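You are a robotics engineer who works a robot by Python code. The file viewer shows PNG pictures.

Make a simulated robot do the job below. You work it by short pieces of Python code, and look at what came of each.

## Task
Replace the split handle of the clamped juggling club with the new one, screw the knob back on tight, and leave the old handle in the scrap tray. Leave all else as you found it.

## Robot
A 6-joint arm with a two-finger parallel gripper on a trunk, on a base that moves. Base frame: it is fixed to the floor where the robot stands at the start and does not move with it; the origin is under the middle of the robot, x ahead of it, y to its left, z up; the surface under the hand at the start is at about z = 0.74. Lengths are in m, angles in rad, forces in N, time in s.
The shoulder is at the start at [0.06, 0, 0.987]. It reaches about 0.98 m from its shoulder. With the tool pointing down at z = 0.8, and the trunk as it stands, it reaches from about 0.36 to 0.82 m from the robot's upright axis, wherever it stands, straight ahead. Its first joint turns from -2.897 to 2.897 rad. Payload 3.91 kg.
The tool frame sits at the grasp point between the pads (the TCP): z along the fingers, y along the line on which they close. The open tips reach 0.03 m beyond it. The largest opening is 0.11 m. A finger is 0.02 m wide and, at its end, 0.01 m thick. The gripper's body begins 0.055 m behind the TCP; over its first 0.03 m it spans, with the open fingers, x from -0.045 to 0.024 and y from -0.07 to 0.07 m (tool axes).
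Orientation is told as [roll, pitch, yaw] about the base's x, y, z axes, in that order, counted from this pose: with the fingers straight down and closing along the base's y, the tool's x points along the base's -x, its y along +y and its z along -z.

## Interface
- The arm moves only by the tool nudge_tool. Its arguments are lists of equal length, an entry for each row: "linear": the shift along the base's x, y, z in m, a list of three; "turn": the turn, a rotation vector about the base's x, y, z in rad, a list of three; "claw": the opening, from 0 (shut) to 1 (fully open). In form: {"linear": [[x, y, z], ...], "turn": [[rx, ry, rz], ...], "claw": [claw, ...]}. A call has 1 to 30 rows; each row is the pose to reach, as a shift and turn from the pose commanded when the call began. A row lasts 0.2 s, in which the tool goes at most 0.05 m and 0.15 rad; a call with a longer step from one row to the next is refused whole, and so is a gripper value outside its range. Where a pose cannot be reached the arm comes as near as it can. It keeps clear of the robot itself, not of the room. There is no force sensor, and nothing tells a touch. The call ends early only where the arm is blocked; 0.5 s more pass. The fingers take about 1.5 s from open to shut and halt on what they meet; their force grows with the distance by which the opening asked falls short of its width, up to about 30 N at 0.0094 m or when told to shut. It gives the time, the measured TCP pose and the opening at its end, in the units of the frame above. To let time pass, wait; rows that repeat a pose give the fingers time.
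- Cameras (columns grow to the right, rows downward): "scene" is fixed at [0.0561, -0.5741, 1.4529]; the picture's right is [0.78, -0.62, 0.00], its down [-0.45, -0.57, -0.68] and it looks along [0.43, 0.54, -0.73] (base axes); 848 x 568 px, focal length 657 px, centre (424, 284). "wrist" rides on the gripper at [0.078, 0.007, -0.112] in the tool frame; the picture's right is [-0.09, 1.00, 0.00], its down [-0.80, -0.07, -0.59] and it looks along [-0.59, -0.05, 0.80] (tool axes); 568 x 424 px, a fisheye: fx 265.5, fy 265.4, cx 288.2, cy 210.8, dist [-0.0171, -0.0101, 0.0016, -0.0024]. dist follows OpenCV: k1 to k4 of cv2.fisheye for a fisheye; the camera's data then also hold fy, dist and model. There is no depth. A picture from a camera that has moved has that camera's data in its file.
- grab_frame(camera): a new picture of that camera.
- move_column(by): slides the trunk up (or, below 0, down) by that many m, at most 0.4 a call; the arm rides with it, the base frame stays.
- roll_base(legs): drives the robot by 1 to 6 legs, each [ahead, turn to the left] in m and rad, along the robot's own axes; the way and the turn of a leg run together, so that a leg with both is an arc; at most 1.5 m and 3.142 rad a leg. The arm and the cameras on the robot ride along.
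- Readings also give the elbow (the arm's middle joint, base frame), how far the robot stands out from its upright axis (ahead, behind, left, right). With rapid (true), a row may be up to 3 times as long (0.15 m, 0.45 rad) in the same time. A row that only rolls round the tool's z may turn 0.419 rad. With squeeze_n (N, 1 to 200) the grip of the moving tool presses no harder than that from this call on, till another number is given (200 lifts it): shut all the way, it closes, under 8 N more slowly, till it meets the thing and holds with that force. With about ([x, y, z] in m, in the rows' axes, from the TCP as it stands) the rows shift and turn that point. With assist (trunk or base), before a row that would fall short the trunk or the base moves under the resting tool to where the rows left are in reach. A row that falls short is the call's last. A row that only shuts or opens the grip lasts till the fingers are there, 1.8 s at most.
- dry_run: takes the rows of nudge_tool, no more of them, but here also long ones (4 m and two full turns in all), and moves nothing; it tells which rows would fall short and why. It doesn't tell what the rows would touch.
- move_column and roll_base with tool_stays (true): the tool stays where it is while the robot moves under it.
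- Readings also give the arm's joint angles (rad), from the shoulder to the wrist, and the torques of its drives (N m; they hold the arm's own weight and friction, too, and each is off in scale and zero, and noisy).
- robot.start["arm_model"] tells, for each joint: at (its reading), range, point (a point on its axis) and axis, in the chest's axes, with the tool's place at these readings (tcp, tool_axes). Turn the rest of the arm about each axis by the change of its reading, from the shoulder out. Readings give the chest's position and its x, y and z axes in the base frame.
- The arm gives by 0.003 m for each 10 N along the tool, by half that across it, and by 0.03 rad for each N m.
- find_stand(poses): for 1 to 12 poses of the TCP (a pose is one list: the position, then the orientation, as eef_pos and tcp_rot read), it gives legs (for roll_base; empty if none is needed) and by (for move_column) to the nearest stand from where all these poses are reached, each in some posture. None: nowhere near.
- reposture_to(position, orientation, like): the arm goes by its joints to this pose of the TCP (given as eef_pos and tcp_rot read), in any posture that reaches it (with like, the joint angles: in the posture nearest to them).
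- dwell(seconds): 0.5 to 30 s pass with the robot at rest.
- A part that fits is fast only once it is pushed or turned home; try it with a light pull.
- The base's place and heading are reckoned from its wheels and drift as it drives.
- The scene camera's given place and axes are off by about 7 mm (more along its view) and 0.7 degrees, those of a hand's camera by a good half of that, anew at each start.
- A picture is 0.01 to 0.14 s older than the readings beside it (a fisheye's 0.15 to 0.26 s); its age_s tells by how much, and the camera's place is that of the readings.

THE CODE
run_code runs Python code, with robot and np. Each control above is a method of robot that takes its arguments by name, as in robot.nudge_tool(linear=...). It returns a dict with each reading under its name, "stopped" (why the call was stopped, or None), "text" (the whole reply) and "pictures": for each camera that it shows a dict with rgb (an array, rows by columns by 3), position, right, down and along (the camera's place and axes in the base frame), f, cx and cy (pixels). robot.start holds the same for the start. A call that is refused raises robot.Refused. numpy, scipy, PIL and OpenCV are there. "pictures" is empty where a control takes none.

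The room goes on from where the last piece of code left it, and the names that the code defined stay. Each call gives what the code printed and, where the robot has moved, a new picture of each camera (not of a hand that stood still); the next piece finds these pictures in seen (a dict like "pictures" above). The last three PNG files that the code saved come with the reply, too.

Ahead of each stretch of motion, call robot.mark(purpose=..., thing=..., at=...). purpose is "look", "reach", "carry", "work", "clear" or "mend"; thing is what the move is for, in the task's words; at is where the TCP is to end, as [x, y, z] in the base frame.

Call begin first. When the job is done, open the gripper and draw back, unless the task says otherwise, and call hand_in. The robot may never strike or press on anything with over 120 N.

Request:
begin()

```text
The code runs in /workdir/runs/start0.
time: 0.0
eef_pos: [0.4844, 0.1538, 0.9138]
tcp_rot: [0.001, 0.0, 0.0]
gripper_width: 0.11
joint angles: [-0.351, 0.325, 0.0, 2.035, 0.0, 0.782, 0.351]
joint torques: [-0.61, -11.58, 0.52, -5.77, 0.01, 0.12, -0.04]
elbow: [0.2112, 0.0565, 1.3534]
trunk travel left (down, up): [-0.412, 0.198]
robot x, y, heading: [-0.0029, -0.0004, 0.002]
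stands out: [0.54, 0.26, 0.263, 0.263]
chest position: [-0.0003, 0.0006, 0.9875]
chest axes: [[1.0, 0.0, -0.0001], [0.0, 1.0, 0.0], [0.0001, 0.0, 1.0]]
at 0 s; pictures: scene, wrist
```

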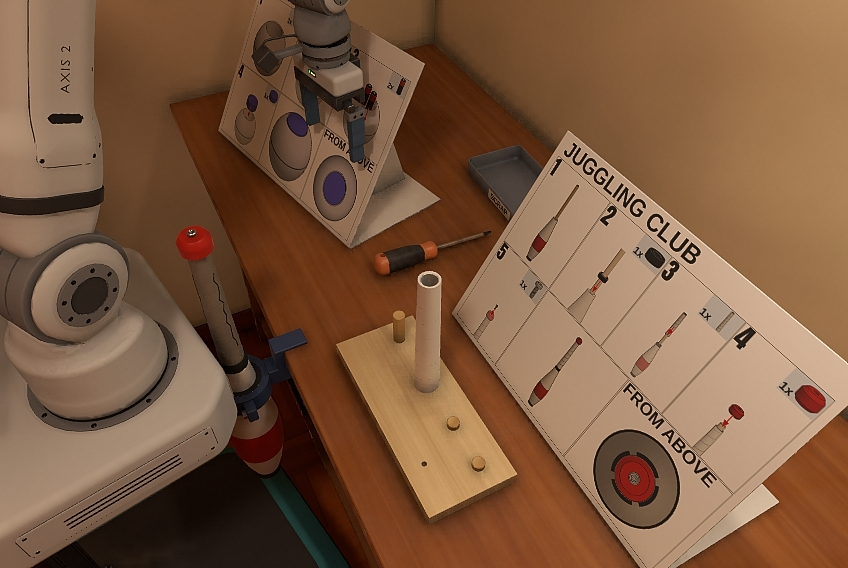

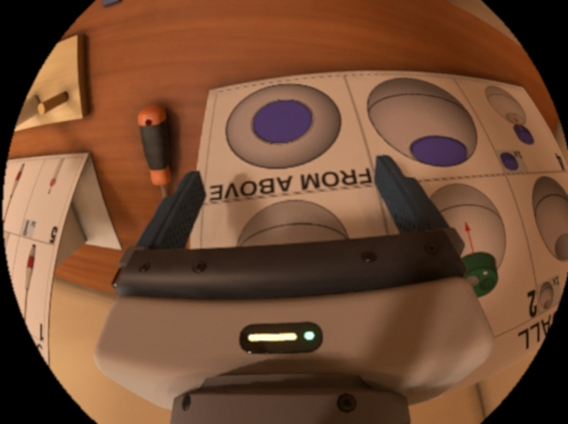

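```python
import numpy as np, cv2
from PIL import Image
s=robot.start
print({k:(v if k not in('pictures','text') else None) for k,v in s.items()})
for k,p in s['pictures'].items():
    print(k,{a:b for a,b in p.items() if a!='rgb'})
def crop(p,x0,y0,x1,y1,sc,name):
    im=Image.fromarray(p['rgb'] if isinstance(p,dict) else p).crop((x0,y0,x1,y1))
    im=im.resize((int((x1-x0)*sc),int((y1-y0)*sc)),Image.BICUBIC); im.save(name)
P=s['pictures']['scene']
crop(P,440,110,848,568,2.6,'a.png')
crop(P,150,200,350,500,4,'b.png')
crop(P,320,130,580,540,3,'c.png')
```

```text
{'stopped': None, 'text': None, 'time': 0.0, 'eef_pos': [0.4844, 0.1538, 0.9138], 'tcp_rot': [0.001, 0.0, 0.0], 'gripper_width': 0.11, 'joint angles': [-0.351, 0.325, 0.0, 2.035, 0.0, 0.782, 0.351], 'joint torques': [-0.61, -11.58, 0.52, -5.77, 0.01, 0.12, -0.04], 'elbow': [0.2112, 0.0565, 1.3534], 'trunk travel left (down, up)': [-0.412, 0.198], 'robot x, y, heading': [-0.0029, -0.0004, 0.002], 'stands out': [0.54, 0.26, 0.263, 0.263], 'chest position': [-0.0003, 0.0006, 0.9875], 'chest axes': [[1.0, 0.0, -0.0001], [0.0, 1.0, 0.0], [0.0001, 0.0, 1.0]], 'pictures': None, 'arm_model': {'at': [-0.35133, 0.32428, 0.0, 2.03575, 0.0, 0.78156, 0.35133], 'range': [[-2.86234, 2.86234], [-1.46608, 2.05949], [0.0, 0.0], [0.03491, 2.56563], [-2.86234, 2.86234], [-2.00713, 2.00713], [-3.00197, 3.00197]], 'point': [[0.0599, 0.0, -0.1598], [0.0599, 0.0, 0.0002], [0.0958, 0.0131, 0.1139], [0.2132, 0.0562, 0.3673], [0.3167, 0.0941, 0.3099], [0.4831, 0.1551, 0.1313], [0.4831, 0.1551, 0.0613]], 'axis': [[0.0001, 0.0, -1.0], [-0.3442, 0.9389, 0.0], [0.0, 0.0, 0.0], [-0.3442, 0.9389, 0.0], [0.6614, 0.2425, -0.7097], [-0.3442, 0.9389, 0.0], [0.0002, 0.0001, -1.0]], 'slides': [False, False, False, False, False, False, False], 'tcp':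 [0.4831, 0.1551, -0.0737], 'tool_axes': [[-1.0, 0.0, -0.0002], [0.0, 1.0, 0.0001], [0.0002, 0.0001, -1.0]]}}
scene {'position': array([ 0.0561, -0.5741,  1.4529]), 'right': array([ 0.7838, -0.621 ,  0.    ]), 'down': array([-0.4527, -0.5714, -0.6846]), 'along': array([ 0.4251,  0.5366, -0.7289]), 'f': 656.9, 'cx': 424.0, 'cy': 284.0, 'age_s': 0.094}
wrist {'position': array([0.4057, 0.1618, 1.0241]), 'right': array([ 0.0865,  0.9962, -0.    ]), 'down': array([ 0.8016, -0.0695,  0.5937]), 'along': array([ 0.5915, -0.0513, -0.8046]), 'f': 265.5, 'cx': 288.2, 'cy': 210.8, 'fy': 265.4, 'dist': array([-0.0171, -0.0101,  0.0016, -0.0024]), 'model': 'fisheye', 'age_s': 0.216}
at 0 s; pictures: a.png, b.png, c.png
```

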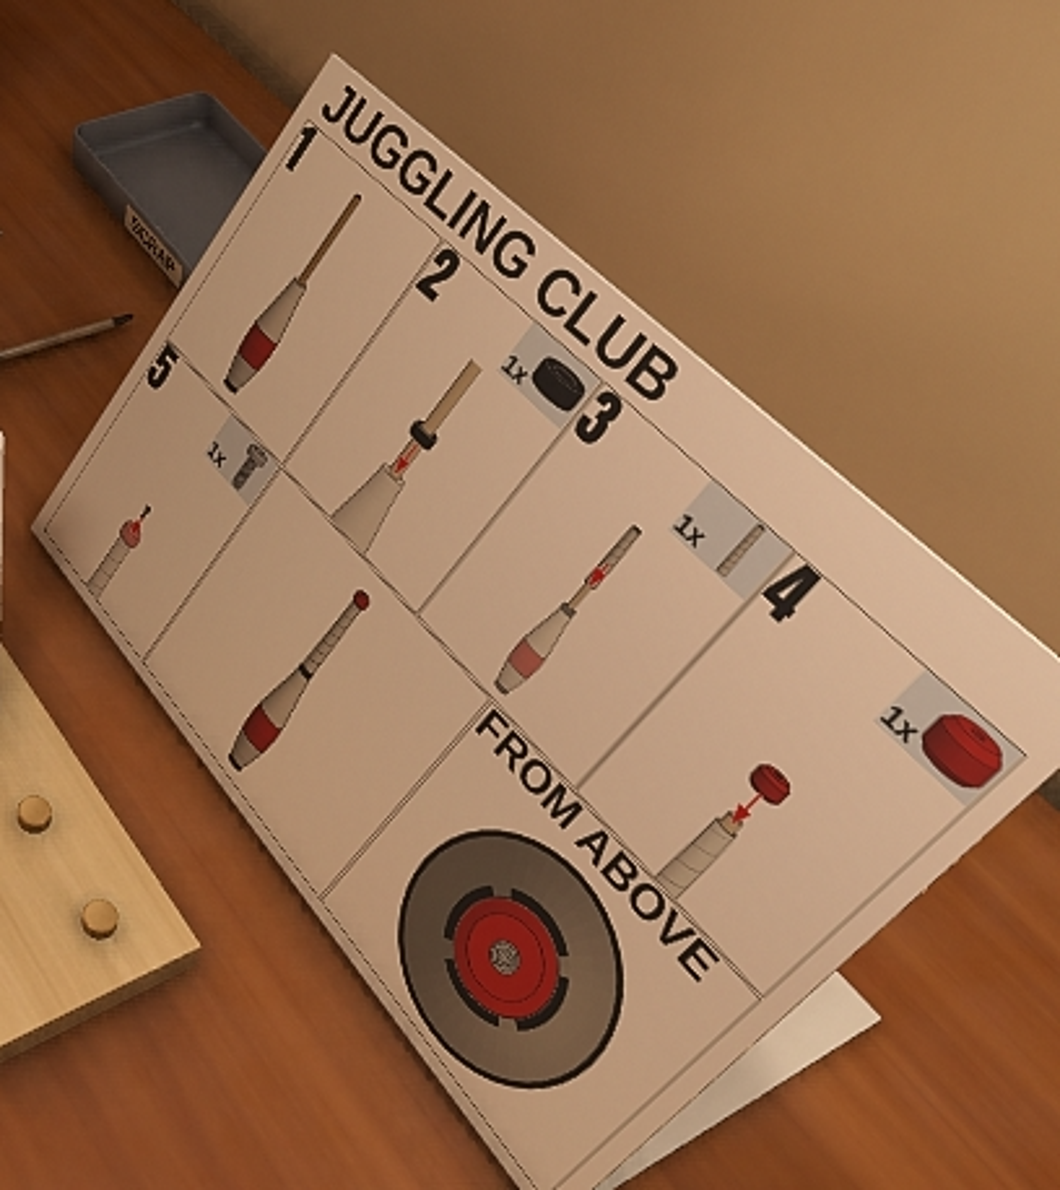

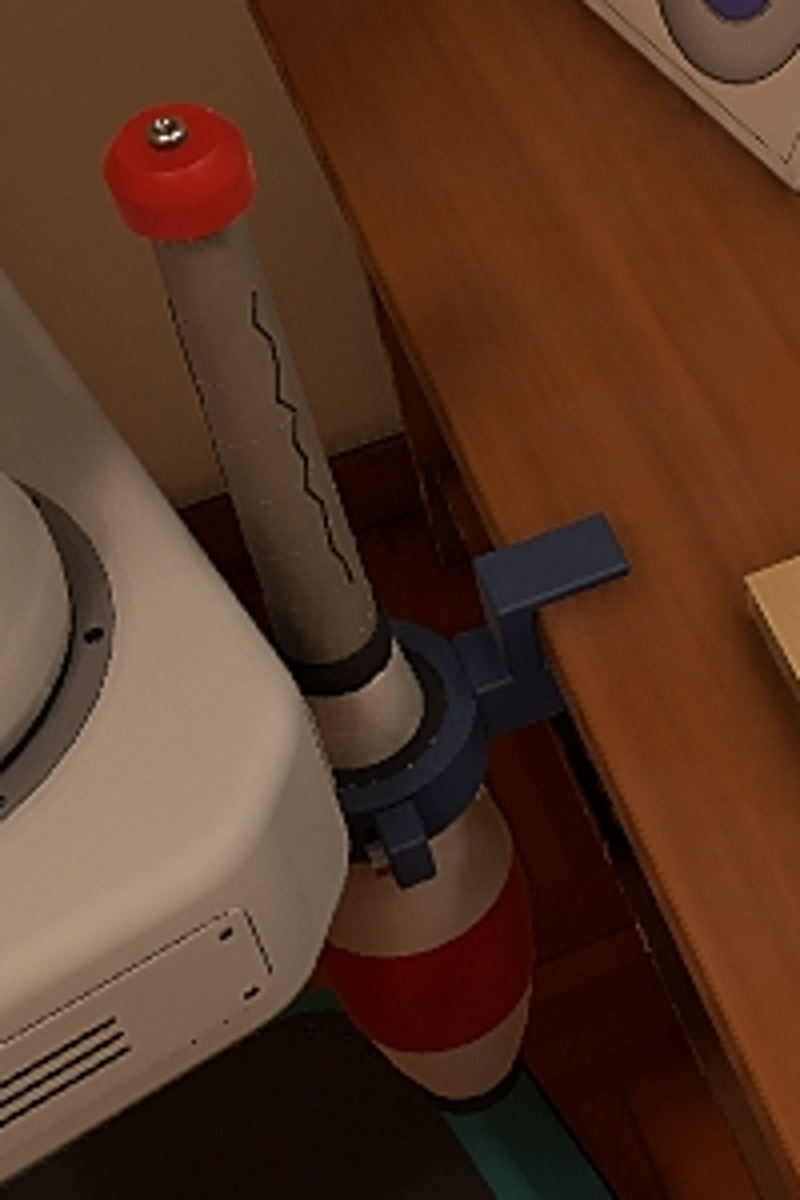

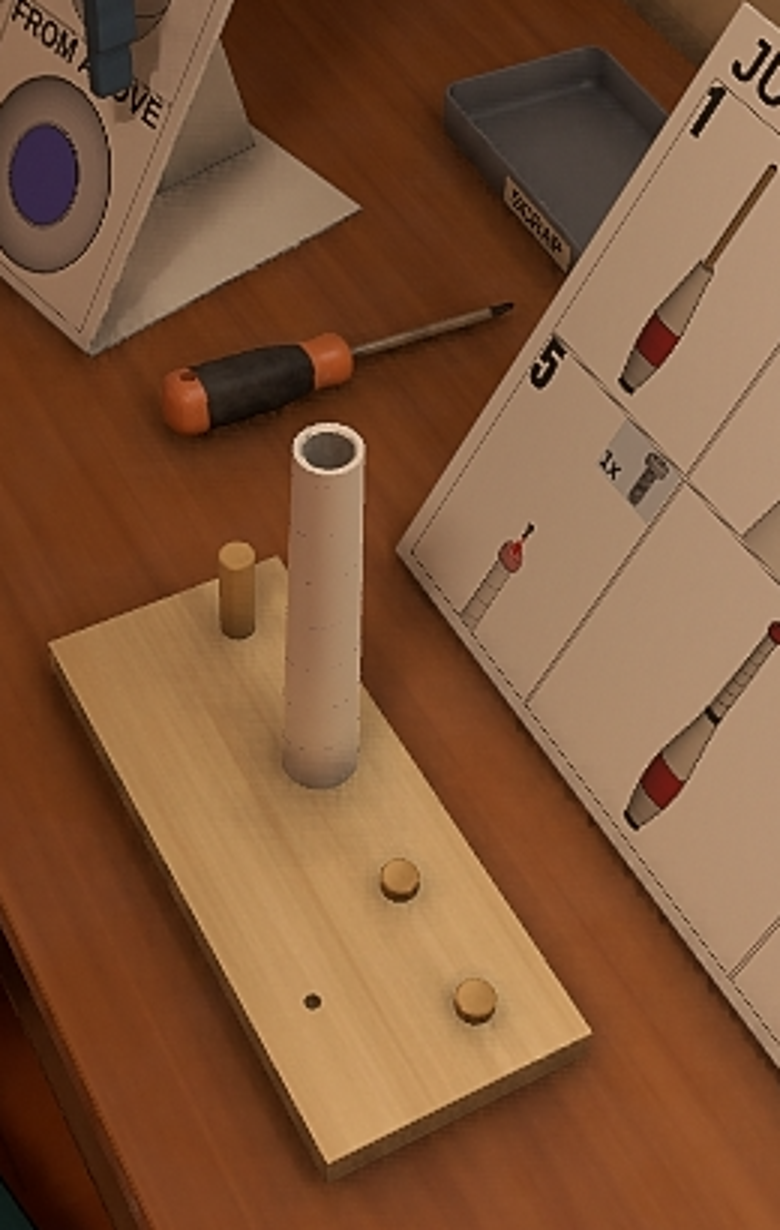

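```python
def ray(p,u,v):
    if p.get('model')=='fisheye':
        K=np.array([[p['f'],0,p['cx']],[0,p['fy'],p['cy']],[0,0,1.]])
        xd=(u-p['cx'])/p['f']; yd=(v-p['cy'])/p['fy']; td=np.hypot(xd,yd); k=p['dist']; t=td
        for _ in range(30):
            t=td/(1+k[0]*t**2+k[1]*t**4+k[2]*t**6+k[3]*t**8)
        d=np.array([np.sin(t)*xd/max(td,1e-9),np.sin(t)*yd/max(td,1e-9),np.cos(t)])
    else:
        d=np.array([(u-p['cx'])/p['f'],(v-p['cy'])/p['f'],1.])
    w=d[0]*np.array(p['right'])+d[1]*np.array(p['down'])+d[2]*np.array(p['along'])
    return np.array(p['position']),w/np.linalg.norm(w)
def atz(p,u,v,z):
    o,d=ray(p,u,v); return o+d*(z-o[2])/d[2]
def proj(p,X):
    X=np.array(X,float)-p['position']; x,y,z=X@p['right'],X@p['down'],X@p['along']
    if p.get('model')=='fisheye':
        r=np.hypot(x,y); t=np.arctan2(r,z); k=p['dist']; td=t*(1+k[0]*t**2+k[1]*t**4+k[2]*t**6+k[3]*t**8)
        return np.array([p['cx']+p['f']*td*x/max(r,1e-12),p['cy']+p['fy']*td*y/max(r,1e-12)])
    return np.array([p['cx']+p['f']*x/z,p['cy']+p['f']*y/z])
def tri(obs):
    A=np.zeros((3,3));b=np.zeros(3)
    for p,u,v in obs:
        o,d=ray(p,u,v);M=np.eye(3)-np.outer(d,d);A+=M;b+=M@o
    X=np.linalg.solve(A,b)
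    return X,[np.round(proj(p,X)-[u,v],1) for p,u,v in obs]
np.set_printoptions(precision=4,suppress=True,linewidth=160)
S0=s['pictures']['scene'];W0=s['pictures']['wrist']
for n,u,v,z in [('boardc1',336.5,344,.755),('bc2',517,475,.755),('bc3',430,518,.755),('bc3low',430,524,.74),('bc4',412,315,.755),('hole',424,463.7,.755),('peg1',478,463,.765),('peg2',453,423,.765),('peg0 base',399,339,.755),('newh base',427,383,.755),
 ('sd butt',376,266,.755),('sd tip',491,232,.745),('clamp',288,342,.745),('clamp inner',274,340,.745),('edge',172,103,.74),('edge2',380,567,.74),('tray1',469,158,.765),('tray2',520,146,.765),('cardA corner',453,315,.74),('cardA 2',640,567,.74),('cardB',351,247,.74),('cardB2',219,131,.74),('cardBfoot',440,199,.74),('tablefar',436,44,.74)]:
    print(n,atz(S0,u,v,z))
for z in [.7,.75,.8,.85,.9,.95,1.0,1.05]:
    print(z,'screw',atz(S0,191.5,232.5,z),'ring',atz(S0,233,363,z),'newtop',atz(S0,429.5,279,z))
print(tri([(S0,376,266),(W0,152,104)]))
print(tri([(S0,351,247),(W0,210,89)]))
print(tri([(S0,336.5,344),(W0,82,35)]))
print(tri([(S0,412,315),(W0,84,118)]))
print(tri([(S0,399,315),(W0,42,104)]))
print(tri([(S0,453,315),(W0,88,153)]))
crop(W0,0,0,284,284,4,'a.png')
```

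```text
boardc1 [ 0.3024 -0.074   0.755 ]
bc2 [ 0.3603 -0.3616  0.755 ]
bc3 [ 0.2505 -0.3392  0.755 ]
bc3low [ 0.2504 -0.3395  0.74  ]
bc4 [ 0.4131 -0.0964  0.755 ]
hole [ 0.2856 -0.2844  0.755 ]
peg1 [ 0.3313 -0.3262  0.765 ]
peg2 [ 0.3426 -0.2684  0.765 ]
peg0 base [ 0.3733 -0.1193  0.755 ]
newh base [ 0.3584 -0.1986  0.755 ]
sd butt [0.4298 0.0132 0.755 ]
sd tip [ 0.6236 -0.0301  0.745 ]
clamp [ 0.256  -0.0228  0.745 ]
clamp inner [ 0.2427 -0.0079  0.745 ]
edge [0.3849 0.6561 0.74  ]
edge2 [ 0.1797 -0.3429  0.74  ]
tray1 [0.7072 0.1208 0.765 ]
tray2 [0.8024 0.0912 0.765 ]
cardA corner [ 0.4666 -0.1225  0.74  ]
cardA 2 [ 0.3958 -0.5141  0.74  ]
cardB [0.4315 0.0845 0.74  ]
cardB2 [0.4141 0.5069 0.74  ]
cardBfoot [0.6159 0.0888 0.74  ]
tablefar [0.9567 0.5188 0.74  ]
0.7 screw [0.2603 0.3193 0.7   ] ring [0.1886 0.0277 0.7   ] newtop [ 0.5088 -0.0167  0.7   ]
0.75 screw [0.2468 0.2599 0.75  ] ring [ 0.1798 -0.0122  0.75  ] newtop [ 0.4787 -0.0537  0.75  ]
0.8 screw [0.2332 0.2006 0.8   ] ring [ 0.171  -0.0522  0.8   ] newtop [ 0.4486 -0.0908  0.8   ]
0.85 screw [0.2197 0.1413 0.85  ] ring [ 0.1622 -0.0922  0.85  ] newtop [ 0.4186 -0.1278  0.85  ]
0.9 screw [0.2061 0.0819 0.9   ] ring [ 0.1534 -0.1321  0.9   ] newtop [ 0.3885 -0.1648  0.9   ]
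0.95 screw [0.1925 0.0226 0.95  ] ring [ 0.1446 -0.1721  0.95  ] newtop [ 0.3585 -0.2018  0.95  ]
1.0 screw [ 0.179  -0.0367  1.    ] ring [ 0.1358 -0.2121  1.    ] newtop [ 0.3284 -0.2388  1.    ]
1.05 screw [ 0.1654 -0.096   1.05  ] ring [ 0.127 -0.252  1.05 ] newtop [ 0.2983 -0.2758  1.05  ]
(array([0.4369, 0.0116, 0.7568]), [array([ 4.4, -2.4]), array([ 0.9, -6.7])])
(array([0.4362, 0.0783, 0.746 ]), [array([ 4.4, -2. ]), array([ 1.3, -6.8])])
(array([ 0.3142, -0.0747,  0.7508]), [array([ 7.8, -2.1]), array([ 1.8, -8.1])])
(array([ 0.424 , -0.0969,  0.7555]), [array([ 6.3, -3.8]), array([ 0.7, -7.9])])
(array([ 0.3823, -0.1201,  0.8041]), [array([ 4.8, -2.5]), array([ 0.6, -5.9])])
(array([ 0.4759, -0.1236,  0.7436]), [array([ 5.6, -4.3]), array([ 0.3, -7.1])])
at 0 s; pictures: a.png
```

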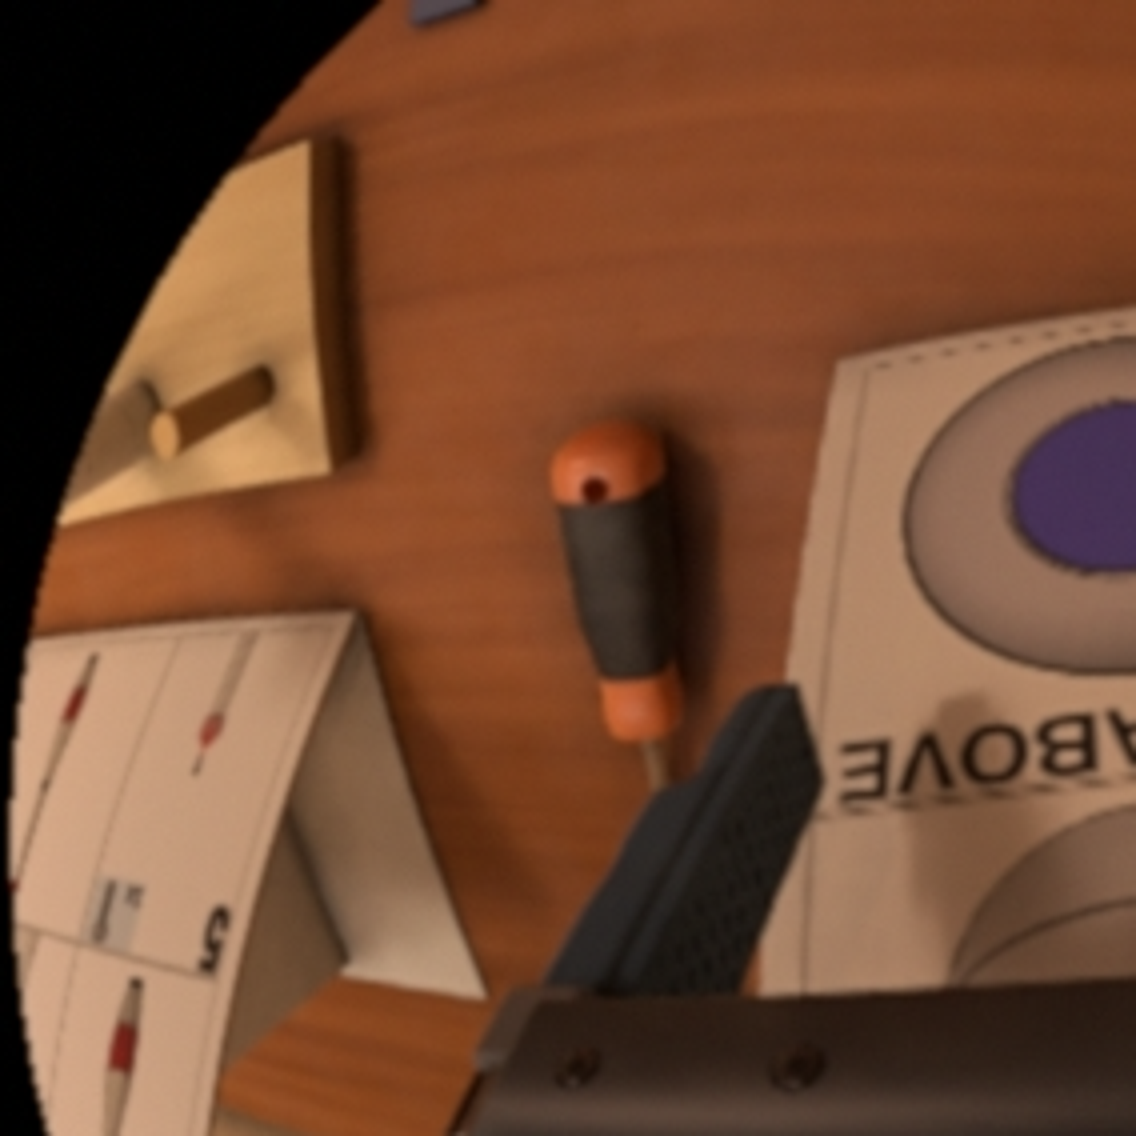

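```python
from scipy.spatial.transform import Rotation as Rot
from scipy.optimize import least_squares
AM=s['arm_model']; JI=[0,1,3,4,5,6]
q0=np.array(AM['at']); RNG=np.array(AM['range'])
def fk(q,full=False):
    R=np.eye(3);t=np.zeros(3);pts=[]
    for i in JI:
        a=np.array(AM['axis'][i]);a/=np.linalg.norm(a);p=np.array(AM['point'][i])
        pts.append(R@p+t)
        Ri=Rot.from_rotvec(a*(q[i]-q0[i])).as_matrix()
        t=R@(p-Ri@p)+t;R=R@Ri
    pos=R@np.array(AM['tcp'])+t; Rt=R@np.array(AM['tool_axes']).T
    return (pos,Rt,pts) if full else (pos,Rt)
R0=np.diag([-1.,1,-1])
def rpy2R(r): return Rot.from_euler('xyz',r).as_matrix()@R0
def R2rpy(R): return Rot.from_matrix(R@R0.T).as_euler('xyz')
def ik(pos,R,qi,chest=(0,0,.9875),hd=0.):
    Rz=Rot.from_euler('z',hd).as_matrix()
    pos=Rz.T@(np.array(pos)-chest);R=Rz.T@R
    def f(x):
        q=np.zeros(7);q[JI]=x;p,Rt=fk(q)
        return np.r_[p-pos,0.3*Rot.from_matrix(Rt@R.T).as_rotvec()]
    r=least_squares(f,np.clip(np.array(qi)[JI],RNG[JI,0]+1e-4,RNG[JI,1]-1e-4),bounds=(RNG[JI,0],RNG[JI,1]))
    q=np.zeros(7);q[JI]=r.x
    return q,np.linalg.norm(r.fun)
print(fk(np.zeros(7),True))
# vertical things from the scene: solve for top z with same xy as the base
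def vert(p,base,top):
    def f(x): return np.r_[proj(p,[x[0],x[1],base[2]])-base[:2],proj(p,x)-top]
    r=least_squares(f,[.3,0,.9]);return r.x,r.fun
print('new handle',vert(S0,np.array([427,383,.757]),np.array([429.5,279])))
print('peg',vert(S0,np.array([399,339,.757]),np.array([399,315])))
for zb in (.70,.72,.74,.76,.78): print('club',zb,vert(S0,np.array([233,363,zb]),np.array([191.5,232.5])))
# card tops
def onplane(p,u,v,P0,n):
    o,d=ray(p,u,v);return o+d*((P0-o)@n)/(d@n)
a=atz(S0,453,315,.74);b=atz(S0,640,567,.74);n=(a-b)/np.linalg.norm(a-b);print('cardA top',onplane(S0,568,130,a,n))
a=atz(S0,351,247,.74);b=atz(S0,219,131,.74);n=(a-b)/np.linalg.norm(a-b);print('cardB top',onplane(S0,424,63,a,n))
print(atz(S0,511,216,.74),atz(S0,470,172,.74))
crop(S0,260,0,400,180,6,'a.png'); crop(S0,170,218,220,268,20,'b.png'); crop(S0,365,220,500,290,9,'c.png')
```

```text
(array([ 0.0599, -0.0001,  0.9752]), array([[ 1.    , -0.0001, -0.0002],
       [ 0.0001,  1.    , -0.    ],
       [ 0.0002,  0.    ,  1.    ]]), [array([ 0.0599,  0.    , -0.1598]), array([ 0.0599, -0.    ,  0.0002]), array([ 0.0977, -0.    ,  0.4002]), array([ 0.0599, -0.0001,  0.5186]), array([ 0.0599, -0.0001,  0.7702]), array([ 0.0599, -0.0001,  0.8402])])
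new handle (array([ 0.3585, -0.2005,  0.9489]), array([ 0.9331,  0.0071, -0.7771, -0.0059]))
peg (array([ 0.373 , -0.121 ,  0.8066]), array([ 0.5323, -0.0232, -0.5106,  0.0222]))
club 0.7 (array([0.1915, 0.027 , 0.9465]), array([ 2.0998, -0.7363, -1.6937,  0.5939]))
club 0.72 (array([0.1879, 0.011 , 0.9599]), array([ 2.0998, -0.7363, -1.6937,  0.5939]))
club 0.74 (array([ 0.1843, -0.005 ,  0.9734]), array([ 2.0998, -0.7363, -1.6937,  0.5939]))
club 0.76 (array([ 0.1807, -0.0209,  0.9868]), array([ 2.0998, -0.7363, -1.6937,  0.5939]))
club 0.78 (array([ 0.1771, -0.0369,  1.0003]), array([ 2.0998, -0.7363, -1.6937,  0.5939]))
cardA top [ 0.6149 -0.1493  1.0011]
cardB top [0.5828 0.0908 0.9981]
[ 0.6799 -0.0178  0.74  ] [0.7049 0.1136 0.74  ]
at 0 s; pictures: a.png, b.png, c.png
```

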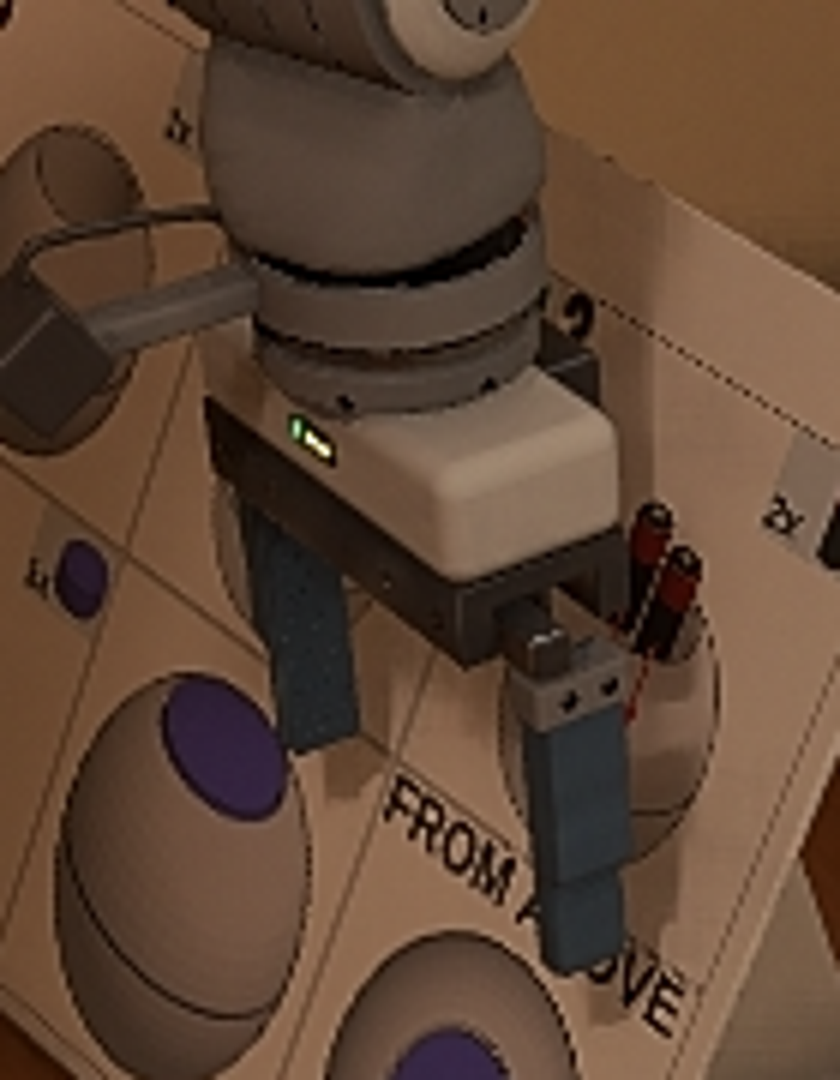

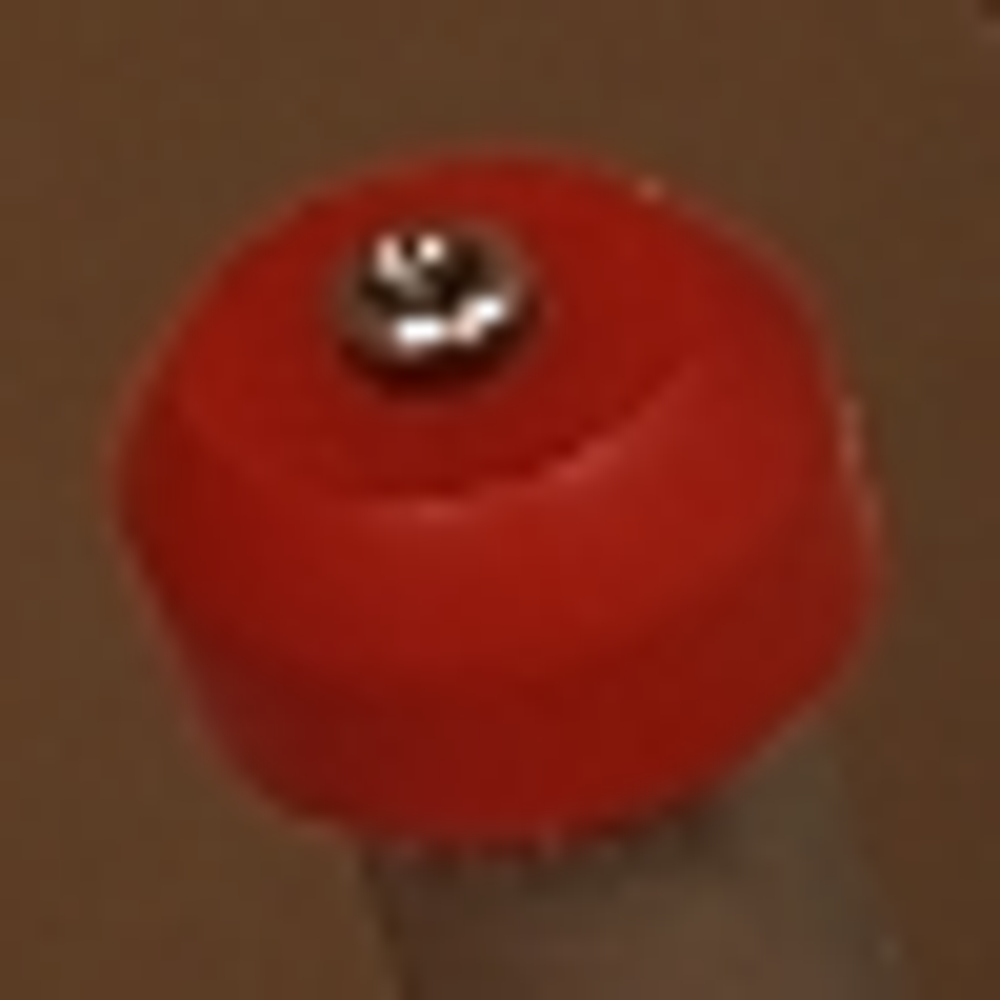

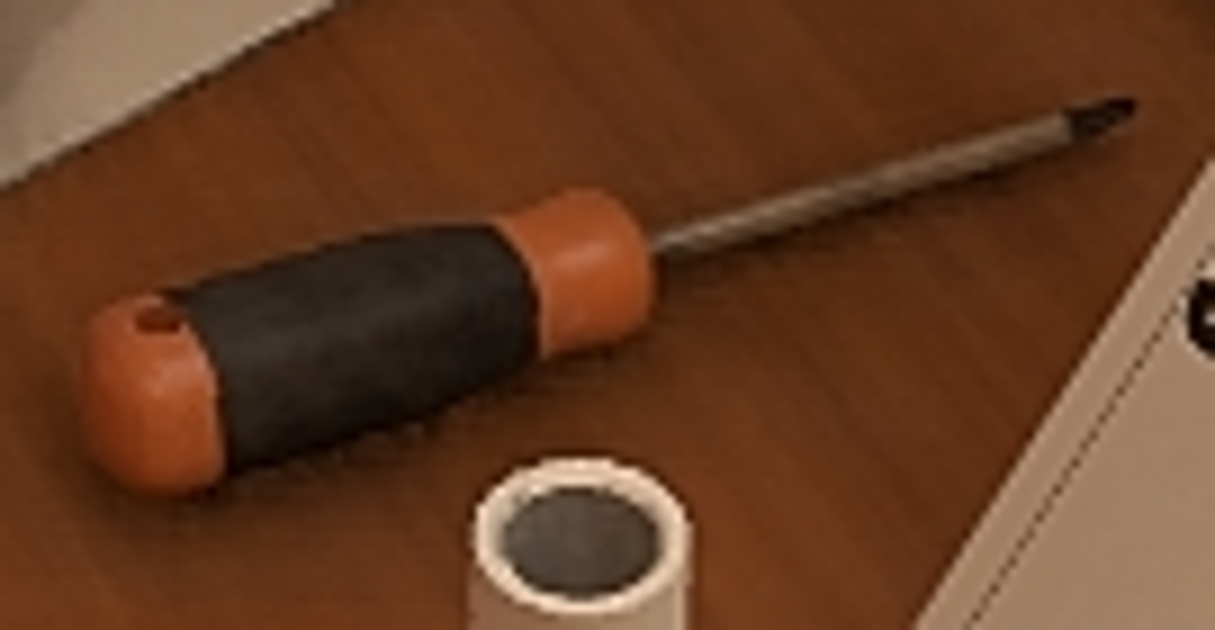

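```python
ez=np.array([0,0,1.])
def gripR(yaw,beta):
    d=np.array([np.cos(yaw),np.sin(yaw),0]);z=np.cos(beta)*d-np.sin(beta)*ez;x=np.sin(beta)*d+np.cos(beta)*ez
    return np.c_[x,np.cross(z,x),z]
def segd(a,b,c,d,n=25):
    t=np.linspace(0,1,n)[:,None];A=a+t*(b-a);B=c+t*(d-c)
    return np.linalg.norm(A[:,None]-B[None],axis=2).min()
club=np.array([.185,-.007,.975])
beta=np.radians(27)
for bx in (-.15,-.2,-.25,-.3):
  for h in (.9875,1.08,1.18):
    ch=np.array([bx,0,h])
    out=[]
    for q7 in (-2.8,2.8):
        q,e=ik([.455,.007,.765],gripR(np.radians(-12.6),beta),[0,.6,0,1.8,0,-.8,q7],ch)
        p,R,pts=fk(q,True);pts=[x+ch for x in pts]
        out.append((np.round(q,2),round(e,4),round(segd(pts[3],pts[4],club,club-[0,0,.3]),3)))
    print(bx,h,out)
print()
def coneR(phi,beta):
    # screwdriver axis (sin b,0,cos b) in the tool points down; phi turns about world z
    Ry=Rot.from_euler('y',-beta).as_matrix()   # maps a to tool z
    return Rot.from_euler('z',phi).as_matrix()@R0@Ry
a_t=np.array([np.sin(beta),0,np.cos(beta)]);tip_t=np.array([0,0,.015])+a_t*.16
print(coneR(0,beta)@a_t)
for bx in (-.15,-.2,-.25,-.3,-.35):
  for h in (.9875,1.08,1.18):
    ch=np.array([bx,0,h]);Q=[];E=[]
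    for sg in (1,-1):
      q=np.array([0,0,0,1.8,0,1.2,0]);L=[]
      for phi in np.radians(np.arange(0,181,15))*sg:
        R=coneR(phi,beta);q,e=ik(club-R@tip_t,R,q,ch);L.append(np.r_[np.degrees(phi),q,e])
      Q+=L
    Q=np.array(Q);ok=Q[:,-1]<1e-3
    print(bx,h,'ok',Q[ok,0].astype(int).tolist() if ok.sum()<20 else (Q[ok,0].min(),Q[ok,0].max(),ok.sum()),'min',Q[ok,1:8].min(0).round(2) if ok.any() else '', 'max',Q[ok,1:8].max(0).round(2) if ok.any() else '')
```

```text
-0.15 0.9875 [(array([-0.1 ,  0.86,  0.  ,  2.3 ,  0.26, -1.13, -3.  ]), np.float64(0.0374), np.float64(0.092)), (array([-0.16,  0.82,  0.  ,  2.25,  0.46, -1.  ,  3.  ]), np.float64(0.0296), np.float64(0.116))]
-0.15 1.08 [(array([-0.12,  1.11,  0.  ,  2.17,  0.29, -1.24, -3.  ]), np.float64(0.0269), np.float64(0.098)), (array([-0.16,  1.07,  0.  ,  2.11,  0.45, -1.1 ,  3.  ]), np.float64(0.0456), np.float64(0.131))]
-0.15 1.18 [(array([-0.13,  1.36,  0.  ,  1.98,  0.31, -1.29, -3.  ]), np.float64(0.0211), np.float64(0.101)), (array([-0.15,  1.33,  0.  ,  1.92,  0.43, -1.17,  3.  ]), np.float64(0.0543), np.float64(0.133))]
-0.2 0.9875 [(array([-0.06,  0.87,  0.  ,  2.16,  0.2 , -1.  , -3.  ]), np.float64(0.0451), np.float64(0.076)), (array([-0.13,  0.86,  0.  ,  2.11,  0.44, -0.93,  3.  ]), np.float64(0.0173), np.float64(0.099))]
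-0.2 1.08 [(array([-0.09,  1.11,  0.  ,  2.04,  0.24, -1.12, -3.  ]), np.float64(0.0374), np.float64(0.092)), (array([-0.14,  1.09,  0.  ,  1.99,  0.44, -1.02,  3.  ]), np.float64(0.031), np.float64(0.118))]
-0.2 1.18 [(array([-0.1 ,  1.36,  0.  ,  1.86,  0.26, -1.17, -3.  ]), np.float64(0.0326), np.float64(0.095)), (array([-0.14,  1.34,  0.  ,  1.79,  0.44, -1.08,  3.  ]), np.float64(0.0389), np.float64(0.128))]
-0.25 0.9875 [(array([-0.04,  0.9 ,  0.  ,  2.01,  0.15, -0.87, -3.  ]), np.float64(0.0505), np.float64(0.058)), (array([-0.11,  0.9 ,  0.  ,  1.97,  0.41, -0.84,  3.  ]), np.float64(0.006), np.float64(0.081))]
-0.25 1.08 [(array([-0.06,  1.13,  0.  ,  1.9 ,  0.19, -0.99, -3.  ]), np.float64(0.0452), np.float64(0.075)), (array([-0.12,  1.12,  0.  ,  1.85,  0.42, -0.93,  3.  ]), np.float64(0.0177), np.float64(0.099))]
-0.25 1.18 [(array([-0.07,  1.37,  0.  ,  1.72,  0.21, -1.05, -3.  ]), np.float64(0.0417), np.float64(0.084)), (array([-0.12,  1.37,  0.  ,  1.66,  0.42, -0.98,  3.  ]), np.float64(0.0243), np.float64(0.109))]
-0.3 0.9875 [(array([-0.02,  0.95,  0.  ,  1.84,  0.11, -0.75, -3.  ]), np.float64(0.0542), np.float64(0.041)), (array([-0.09,  0.95,  0.  ,  1.81,  0.41, -0.75,  2.98]), np.float64(0.0), np.float64(0.065))]
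-0.3 1.08 [(array([-0.03,  1.16,  0.  ,  1.74,  0.14, -0.86, -3.  ]), np.float64(0.0508), np.float64(0.056)), (array([-0.1 ,  1.16,  0.  ,  1.7 ,  0.4 , -0.83,  3.  ]), np.float64(0.0053), np.float64(0.079))]
-0.3 1.18 [(array([-0.04,  1.39,  0.  ,  1.56,  0.16, -0.91, -3.  ]), np.float64(0.0486), np.float64(0.064)), (array([-0.1 ,  1.4 ,  0.  ,  1.5 ,  0.41, -0.87,  3.  ]), np.float64(0.0106), np.float64(0.087))]

[ 0.  0. -1.]
-0.15 0.9875 ok (np.float64(-165.0), np.float64(165.0), np.int64(24)) min [-0.34 -0.61  0.    1.91 -0.48  0.98 -2.97] max [ 0.39 -0.08  0.    2.3   0.48  1.78  2.93]
-0.15 1.08 ok (np.float64(-165.0), np.float64(165.0), np.int64(24)) min [-0.34 -0.56  0.    2.1  -0.53  0.7  -2.99] max [ 0.39 -0.01  0.    2.53  0.53  1.52  2.96]
-0.15 1.18 ok [75, 90, 105, 119, 135, 150, -75, -90, -105, -119, -135, -150, -165] min [-0.34 -0.12  0.    2.25 -0.63  0.88 -2.87] max [0.39 0.13 0.   2.53 0.61 1.23 2.99]
-0.2 0.9875 ok (np.float64(-165.0), np.float64(165.0), np.int64(24)) min [-0.29 -0.46  0.    1.78 -0.48  0.91 -2.96] max [0.33 0.04 0.   2.22 0.48 1.79 2.93]
-0.2 1.08 ok (np.float64(-165.0), np.float64(165.0), np.int64(24)) min [-0.29 -0.4   0.    1.96 -0.55  0.64 -2.98] max [0.33 0.11 0.   2.44 0.54 1.54 2.95]
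-0.2 1.18 ok [45, 59, 75, 90, 105, 119, 135, 150, 165, -45, -59, -75, -90, -105, -119, -135, -150, -165] min [-0.29 -0.12  0.    2.1  -0.75  0.61 -3.  ] max [0.33 0.24 0.   2.54 0.75 1.27 2.98]
-0.25 0.9875 ok (np.float64(-165.0), np.float64(165.0), np.int64(24)) min [-0.25 -0.33  0.    1.63 -0.49  0.87 -2.95] max [0.29 0.17 0.   2.13 0.49 1.81 2.92]
-0.25 1.08 ok (np.float64(-165.0), np.float64(165.0), np.int64(24)) min [-0.25 -0.26  0.    1.81 -0.55  0.6  -2.97] max [0.29 0.22 0.   2.34 0.55 1.57 2.94]
-0.25 1.18 ok (np.float64(-165.0), np.float64(165.0), np.int64(24)) min [-0.25 -0.09  0.    1.95 -0.74  0.26 -2.99] max [0.29 0.34 0.   2.51 0.74 1.32 2.97]
-0.3 0.9875 ok (np.float64(-165.0), np.float64(165.0), np.int64(24)) min [-0.22 -0.2   0.    1.46 -0.49  0.85 -2.94] max [0.25 0.29 0.   2.02 0.48 1.85 2.91]
-0.3 1.08 ok (np.float64(-165.0), np.float64(165.0), np.int64(24)) min [-0.22 -0.13  0.    1.65 -0.55  0.58 -2.96] max [0.25 0.34 0.   2.22 0.55 1.62 2.94]
-0.3 1.18 ok (np.float64(-165.0), np.float64(165.0), np.int64(24)) min [-0.22  0.03  0.    1.78 -0.72  0.27 -2.98] max [0.25 0.44 0.   2.38 0.72 1.38 2.96]
-0.35 0.9875 ok (np.float64(-165.0), np.float64(165.0), np.int64(24)) min [-0.2  -0.07  0.    1.26 -0.48  0.84 -2.93] max [0.23 0.43 0.   1.9  0.48 1.92 2.9 ]
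-0.35 1.08 ok (np.float64(-165.0), np.float64(165.0), np.int64(24)) min [-0.2  -0.01  0.    1.46 -0.54  0.58 -2.95] max [0.23 0.46 0.   2.09 0.54 1.69 2.93]
-0.35 1.18 ok (np.float64(-165.0), np.float64(165.0), np.int64(24)) min [-0.2   0.14  0.    1.6  -0.69  0.3  -2.97] max [0.23 0.55 0.   2.24 0.69 1.46 2.95]
at 0 s; pictures: none, as the robot has not moved
```

```python
def Rzx(z,x):
    z=np.array(z,float);z/=np.linalg.norm(z);x=np.array(x,float);x-=z*(x@z);x/=np.linalg.norm(x);return np.c_[x,np.cross(z,x),z]
def show(n,pos,R,qi,ch):
    q,e=ik(pos,R,qi,ch);p,Rr,pts=fk(q,True);pts=[x+ch for x in pts]
    cl=[round(segd(pts[i],pts[i+1],club,club-[0,0,.3]),3) for i in (1,2,3,4)]
    print(n,q.round(2),round(e,4),'club clear',cl,'wrist',pts[4].round(3),'elbow',pts[2].round(2));return q
for bx,h in ((-.15,.9875),(-.13,.9875),(-.15,1.05)):
    ch=np.array([bx,0,h]);print('---',ch)
    for b in (25,28,32): show('sd%d'%b,[.455,.007,.765],gripR(np.radians(-12.6),np.radians(b)),[0,.8,0,2.2,-2.6,1,0],ch)
    show('knob',club+[0,0,.005],R0,[0,0,0,2,0,1,0],ch)
    show('high',club+[0,0,.2],R0,[0,0,0,2,0,1,0],ch)
    show('peg',[.34,-.27,.79],R0,[0,0,0,2,0,1,0],ch)
    show('new',[.358,-.2,.95],R0,[0,0,0,2,0,1,0],ch)
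    for az in (-60,-75,-90,60,75,90):
        z=[np.cos(np.radians(az)),np.sin(np.radians(az)),0]
        for zz in (.88,1.1):
            show('side%d %.2f'%(az,zz),[.185,-.007,zz],Rzx(z,[0,0,1]),[0,0,0,2.3,-np.sign(az)*1.5,1.7,0],ch)
    for t in (20,25,30,40):
        t_=np.radians(t);show('tray%d'%t,[.735-.018*np.sin(t_),0,.765+.018*np.cos(t_)],Rzx([np.sin(t_),0,-np.cos(t_)],[0,1,0]),[0,1,0,1,0,.5,1.5],ch)
```

```text
34  -0.27   0.995] elbow [ 0.15 -0.15  1.29]
new [ 0.44  0.31  0.    1.93 -0.    0.9  -0.44] 0.0 club clear [np.float64(0.242), np.float64(0.354), np.float64(0.307), np.float64(0.282)] wrist [ 0.358 -0.2    1.155] elbow [ 0.07 -0.07  1.36]
side-60 0.88 [ 0.68  1.09  0.    2.57  2.86  2.01 -0.12] 0.3197 club clear [np.float64(0.179), np.float64(0.217), np.float64(0.157), np.float64(0.156)] wrist [ 0.103 -0.142  0.799] elbow [ 0.22 -0.23  1.14]
side-60 1.10 [-0.83 -0.07  0.    2.57  1.87 -1.76  2.53] 0.0316 club clear [np.float64(0.256), np.float64(0.397), np.float64(0.257), np.float64(0.202)] wrist [0.108 0.193 1.117] elbow [-0.06  0.01  1.39]
side-75 0.88 [ 0.82  1.11  0.    2.57  2.86  2.01 -0.11] 0.3664 club clear [np.float64(0.197), np.float64(0.25), np.float64(0.186), np.float64(0.186)] wrist [ 0.079 -0.16   0.794] elbow [ 0.19 -0.27  1.13]
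side-75 1.10 [-0.76  0.01  0.    2.55  1.99 -1.84  2.61] 0.0 club clear [np.float64(0.256), np.float64(0.382), np.float64(0.24), np.float64(0.184)] wrist [0.132 0.191 1.1  ] elbow [-0.04  0.03  1.39]
side-90 0.88 [-0.66  0.76  0.    2.43 -0.91  1.54  0.04] 0.0 club clear [np.float64(0.214), np.float64(0.264), np.float64(0.205), np.float64(0.135)] wrist [0.185 0.198 0.88 ] elbow [0.17 0.19 1.25]
side-90 1.10 [-0.66  0.11  0.    2.43 -1.    1.93 -0.5 ] 0.0 club clear [np.float64(0.254), np.float64(0.369), np.float64(0.24), np.float64(0.184)] wrist [0.185 0.198 1.1  ] elbow [-0.01  0.05  1.38]
side60 0.88 [-0.66  1.09  0.    2.57 -2.86  2.01  0.12] 0.3293 club clear [np.float64(0.183), np.float64(0.224), np.float64(0.163), np.float64(0.163)] wrist [0.107 0.136 0.798] elbow [0.22 0.23 1.14]
side60 1.10 [ 0.87 -0.05  0.    2.57 -1.9  -1.78 -2.55] 0.0237 club clear [np.float64(0.256), np.float64(0.394), np.float64(0.253), np.float64(0.197)] wrist [ 0.101 -0.202  1.112] elbow [-0.06 -0.01  1.39]
side75 0.88 [-0.8   1.12  0.    2.57 -2.86  2.01  0.11] 0.3764 club clear [np.float64(0.201), np.float64(0.258), np.float64(0.192), np.float64(0.192)] wrist [0.082 0.155 0.792] elbow [0.19 0.27 1.13]
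side75 1.10 [ 0.79  0.03  0.    2.52 -2.02 -1.86 -2.62] 0.0 club clear [np.float64(0.255), np.float64(0.38), np.float64(0.24), np.float64(0.184)] wrist [ 0.132 -0.205  1.1  ] elbow [-0.03 -0.04  1.39]
side90 0.88 [ 0.69  0.76  0.    2.41  0.88  1.55 -0.02] 0.0 club clear [np.float64(0.212), np.float64(0.261), np.float64(0.205), np.float64(0.135)] wrist [ 0.185 -0.212  0.88 ] elbow [ 0.16 -0.19  1.25]
side90 1.10 [0.69 0.12 0.   2.4  0.98 1.95 0.5 ] 0.0 club clear [np.float64(0.254), np.float64(0.366), np.float64(0.24), np.float64(0.184)] wrist [ 0.185 -0.212  1.1  ] elbow [-0.   -0.06  1.38]
tray20 [ 0.    1.17  0.    0.88 -0.    0.75  1.57] 0.0 club clear [np.float64(0.09), np.float64(0.186), np.float64(0.275), np.float64(0.474)] wrist [ 0.659 -0.     0.975] elbow [0.31 0.   1.11]
tray25 [ 0.    1.12  0.    1.01 -0.    0.58  1.57] 0.0 club clear [np.float64(0.102), np.float64(0.196), np.float64(0.272), np.float64(0.456)] wrist [ 0.641 -0.     0.967] elbow [0.31 0.   1.13]
tray30 [ 0.    1.08  0.    1.11 -0.    0.43  1.57] 0.0 club clear [np.float64(0.11), np.float64(0.204), np.float64(0.267), np.float64(0.439)] wrist [ 0.624 -0.     0.958] elbow [0.3  0.   1.14]
tray40 [ 0.    1.04  0.    1.28 -0.    0.13  1.57] 0.0 club clear [np.float64(0.12), np.float64(0.213), np.float64(0.257), np.float64(0.407)] wrist [ 0.592 -0.     0.936] elbow [0.29 0.   1.16]
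--- [-0.15  0.    1.05]
sd25 [-0.13  1.03  0.    2.2  -2.8   1.22  0.03] 0.0 club clear [np.float64(0.19), np.float64(0.178), np.float64(0.104), np.float64(0.104)] wrist [0.274 0.048 0.852] elbow [0.27 0.05 1.22]
sd28 [-0.13  1.    0.    2.2  -2.81  1.14  0.02] 0.0 club clear [np.float64(0.195), np.float64(0.184), np.float64(0.108), np.float64(0.108)] wrist [0.278 0.046 0.861] elbow [0.26 0.04 1.23]
sd32 [-0.12  0.97  0.    2.2  -2.81  1.04  0.01] 0.0 club clear [np.float64(0.202), np.float64(0.192), np.float64(0.113), np.float64(0.113)] wrist [0.285 0.045 0.874] elbow [0.26 0.04 1.24]
knob [ 0.03 -0.05  0.    2.53 -0.    0.67 -0.03] 0.0 club clear [np.float64(0.285), np.float64(0.436), np.float64(0.21), np.float64(0.14)] wrist [ 0.185 -0.007  1.185] elbow [-0.07 -0.    1.45]
high [ 0.03 -0.32  0.    2.16 -0.    1.3  -0.03] 0.0 club clear [np.float64(0.285), np.float64(0.53), np.float64(0.405), np.float64(0.335)] wrist [ 0.185 -0.007  1.38 ] elbow [-0.18  0.    1.44]
peg [ 0.56  0.78  0.    1.9  -0.    0.47 -0.56] 0.0 club clear [np.float64(0.252), np.float64(0.323), np.float64(0.288), np.float64(0.305)] wrist [ 0.34  -0.27   0.995] elbow [ 0.17 -0.16  1.31]
new [ 0.42  0.45  0.    1.93 -0.    0.77 -0.42] 0.0 club clear [np.float64(0.278), np.float64(0.381), np.float64(0.314), np.float64(0.282)] wrist [ 0.358 -0.2    1.155] elbow [ 0.1  -0.08  1.39]
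side-60 0.88 [ 0.68  1.19  0.    2.57  2.86  2.01 -0.11] 0.2971 club clear [np.float64(0.214), np.float64(0.223), np.float64(0.168), np.float64(0.158)] wrist [ 0.067 -0.127  0.839] elbow [ 0.21 -0.24  1.16]
side-60 1.10 [-0.76  0.18  0.    2.57  1.86 -1.67  2.77] 0.0376 club clear [np.float64(0.285), np.float64(0.415), np.float64(0.255), np.float64(0.199)] wrist [0.117 0.198 1.109] elbow [-0.01  0.08  1.44]
side-75 0.88 [ 0.82  1.23  0.    2.57  2.86  2.01 -0.1 ] 0.3468 club clear [np.float64(0.23), np.float64(0.256), np.float64(0.196), np.float64(0.19)] wrist [ 0.044 -0.143  0.832] elbow [ 0.18 -0.28  1.15]
side-75 1.10 [-0.71  0.22  0.    2.55  1.99 -1.73  2.81] 0.0 club clear [np.float64(0.285), np.float64(0.405), np.float64(0.24), np.float64(0.184)] wrist [0.132 0.191 1.1  ] elbow [0.   0.08 1.43]
side-90 0.88 [-0.62  0.95  0.    2.32 -0.95  1.5   0.1 ] 0.0 club clear [np.float64(0.242), np.float64(0.273), np.float64(0.205), np.float64(0.135)] wrist [0.185 0.198 0.88 ] elbow [0.19 0.2  1.25]
side-90 1.10 [-0.62  0.3   0.    2.42 -0.99  1.81 -0.35] 0.0 club clear [np.float64(0.285), np.float64(0.392), np.float64(0.24), np.float64(0.184)] wrist [0.185 0.198 1.1  ] elbow [0.03 0.09 1.42]
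side60 0.88 [-0.66  1.2   0.    2.57 -2.86  2.01  0.11] 0.3067 club clear [np.float64(0.217), np.float64(0.229), np.float64(0.173), np.float64(0.164)] wrist [0.069 0.123 0.838] elbow [0.22 0.24 1.16]
side60 1.10 [ 0.81  0.19  0.    2.57 -1.89 -1.68 -2.78] 0.0294 club clear [np.float64(0.285), np.float64(0.413), np.float64(0.252), np.float64(0.195)] wrist [ 0.109 -0.207  1.107] elbow [-0.01 -0.08  1.44]
side75 0.88 [-0.79  1.23  0.    2.57 -2.86  2.01  0.09] 0.3566 club clear [np.float64(0.233), np.float64(0.263), np.float64(0.201), np.float64(0.196)] wrist [0.046 0.138 0.831] elbow [0.18 0.28 1.15]
side75 1.10 [ 0.75  0.24  0.    2.53 -2.02 -1.74 -2.8 ] 0.0 club clear [np.float64(0.285), np.float64(0.402), np.float64(0.24), np.float64(0.184)] wrist [ 0.132 -0.205  1.1  ] elbow [ 0.01 -0.09  1.43]
side90 0.88 [ 0.66  0.95  0.    2.29  0.92  1.51 -0.08] 0.0 club clear [np.float64(0.24), np.float64(0.271), np.float64(0.205), np.float64(0.135)] wrist [ 0.185 -0.212  0.88 ] elbow [ 0.19 -0.21  1.25]
side90 1.10 [0.66 0.31 0.   2.4  0.96 1.83 0.35] 0.0 club clear [np.float64(0.285), np.float64(0.389), np.float64(0.24), np.float64(0.184)] wrist [ 0.185 -0.212  1.1  ] elbow [ 0.03 -0.1   1.42]
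tray20 [ 0.    1.35  0.    0.66 -0.    0.78  1.57] 0.0 club clear [np.float64(0.109), np.float64(0.176), np.float64(0.269), np.float64(0.474)] wrist [ 0.659 -0.     0.975] elbow [0.31 0.   1.1 ]
tray25 [ 0.    1.29  0.    0.83 -0.    0.59  1.57] 0.0 club clear [np.float64(0.126), np.float64(0.193), np.float64(0.27), np.float64(0.456)] wrist [ 0.641 -0.     0.967] elbow [0.3  0.   1.13]
tray30 [ 0.    1.24  0.    0.95 -0.    0.43  1.57] 0.0 club clear [np.float64(0.137), np.float64(0.204), np.float64(0.268), np.float64(0.439)] wrist [ 0.624 -0.     0.958] elbow [0.3  0.   1.14]
tray40 [ 0.    1.2   0.    1.13 -0.    0.12  1.57] 0.0 club clear [np.float64(0.149), np.float64(0.217), np.float64(0.26), np.float64(0.407)] wrist [ 0.592 -0.     0.936] elbow [0.3  0.   1.16]
at 0 s; pictures: none, as the robot has not moved
```

```python
LOG=[]
def st(r):
    print({k:r[k] for k in ('stopped','time','eef_pos','tcp_rot','gripper_width','joint angles','joint torques','chest position','robot x, y, heading') if k in r})
robot.mark(purpose='reach',thing='screwdriver',at=[0.455,0.007,0.765])
r=robot.roll_base(legs=[[-0.165,0]])
st(r);print(r['text']);cur=r
```

```text
{'stopped': None, 'time': 1.8, 'eef_pos': [0.3203, 0.1553, 0.9143], 'tcp_rot': [0.001, 0.0, 0.0], 'gripper_width': 0.11, 'joint angles': [-0.351, 0.325, 0.0, 2.035, 0.0, 0.782, 0.351], 'joint torques': [-0.74, -11.59, 0.71, -5.91, 0.13, 0.03, -0.01], 'chest position': [-0.1631, 0.0009, 0.9869], 'robot x, y, heading': [-0.164, -0.0002, 0.002]}
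time: 1.8
eef_pos: [0.3203, 0.1553, 0.9143]
tcp_rot: [0.001, 0.0, 0.0]
gripper_width: 0.11
joint angles: [-0.351, 0.325, 0.0, 2.035, 0.0, 0.782, 0.351]
joint torques: [-0.74, -11.59, 0.71, -5.91, 0.13, 0.03, -0.01]
elbow: [0.0491, 0.0555, 1.3552]
trunk travel left (down, up): [-0.412, 0.198]
robot x, y, heading: [-0.164, -0.0002, 0.002]
stands out: [0.539, 0.26, 0.263, 0.263]
chest position: [-0.1631, 0.0009, 0.9869]
chest axes: [[1.0, 0.0004, 0.0004], [-0.0004, 1.0, 0.0], [-0.0004, 0.0, 1.0]]
at 2 s; pictures: scene, wrist
```

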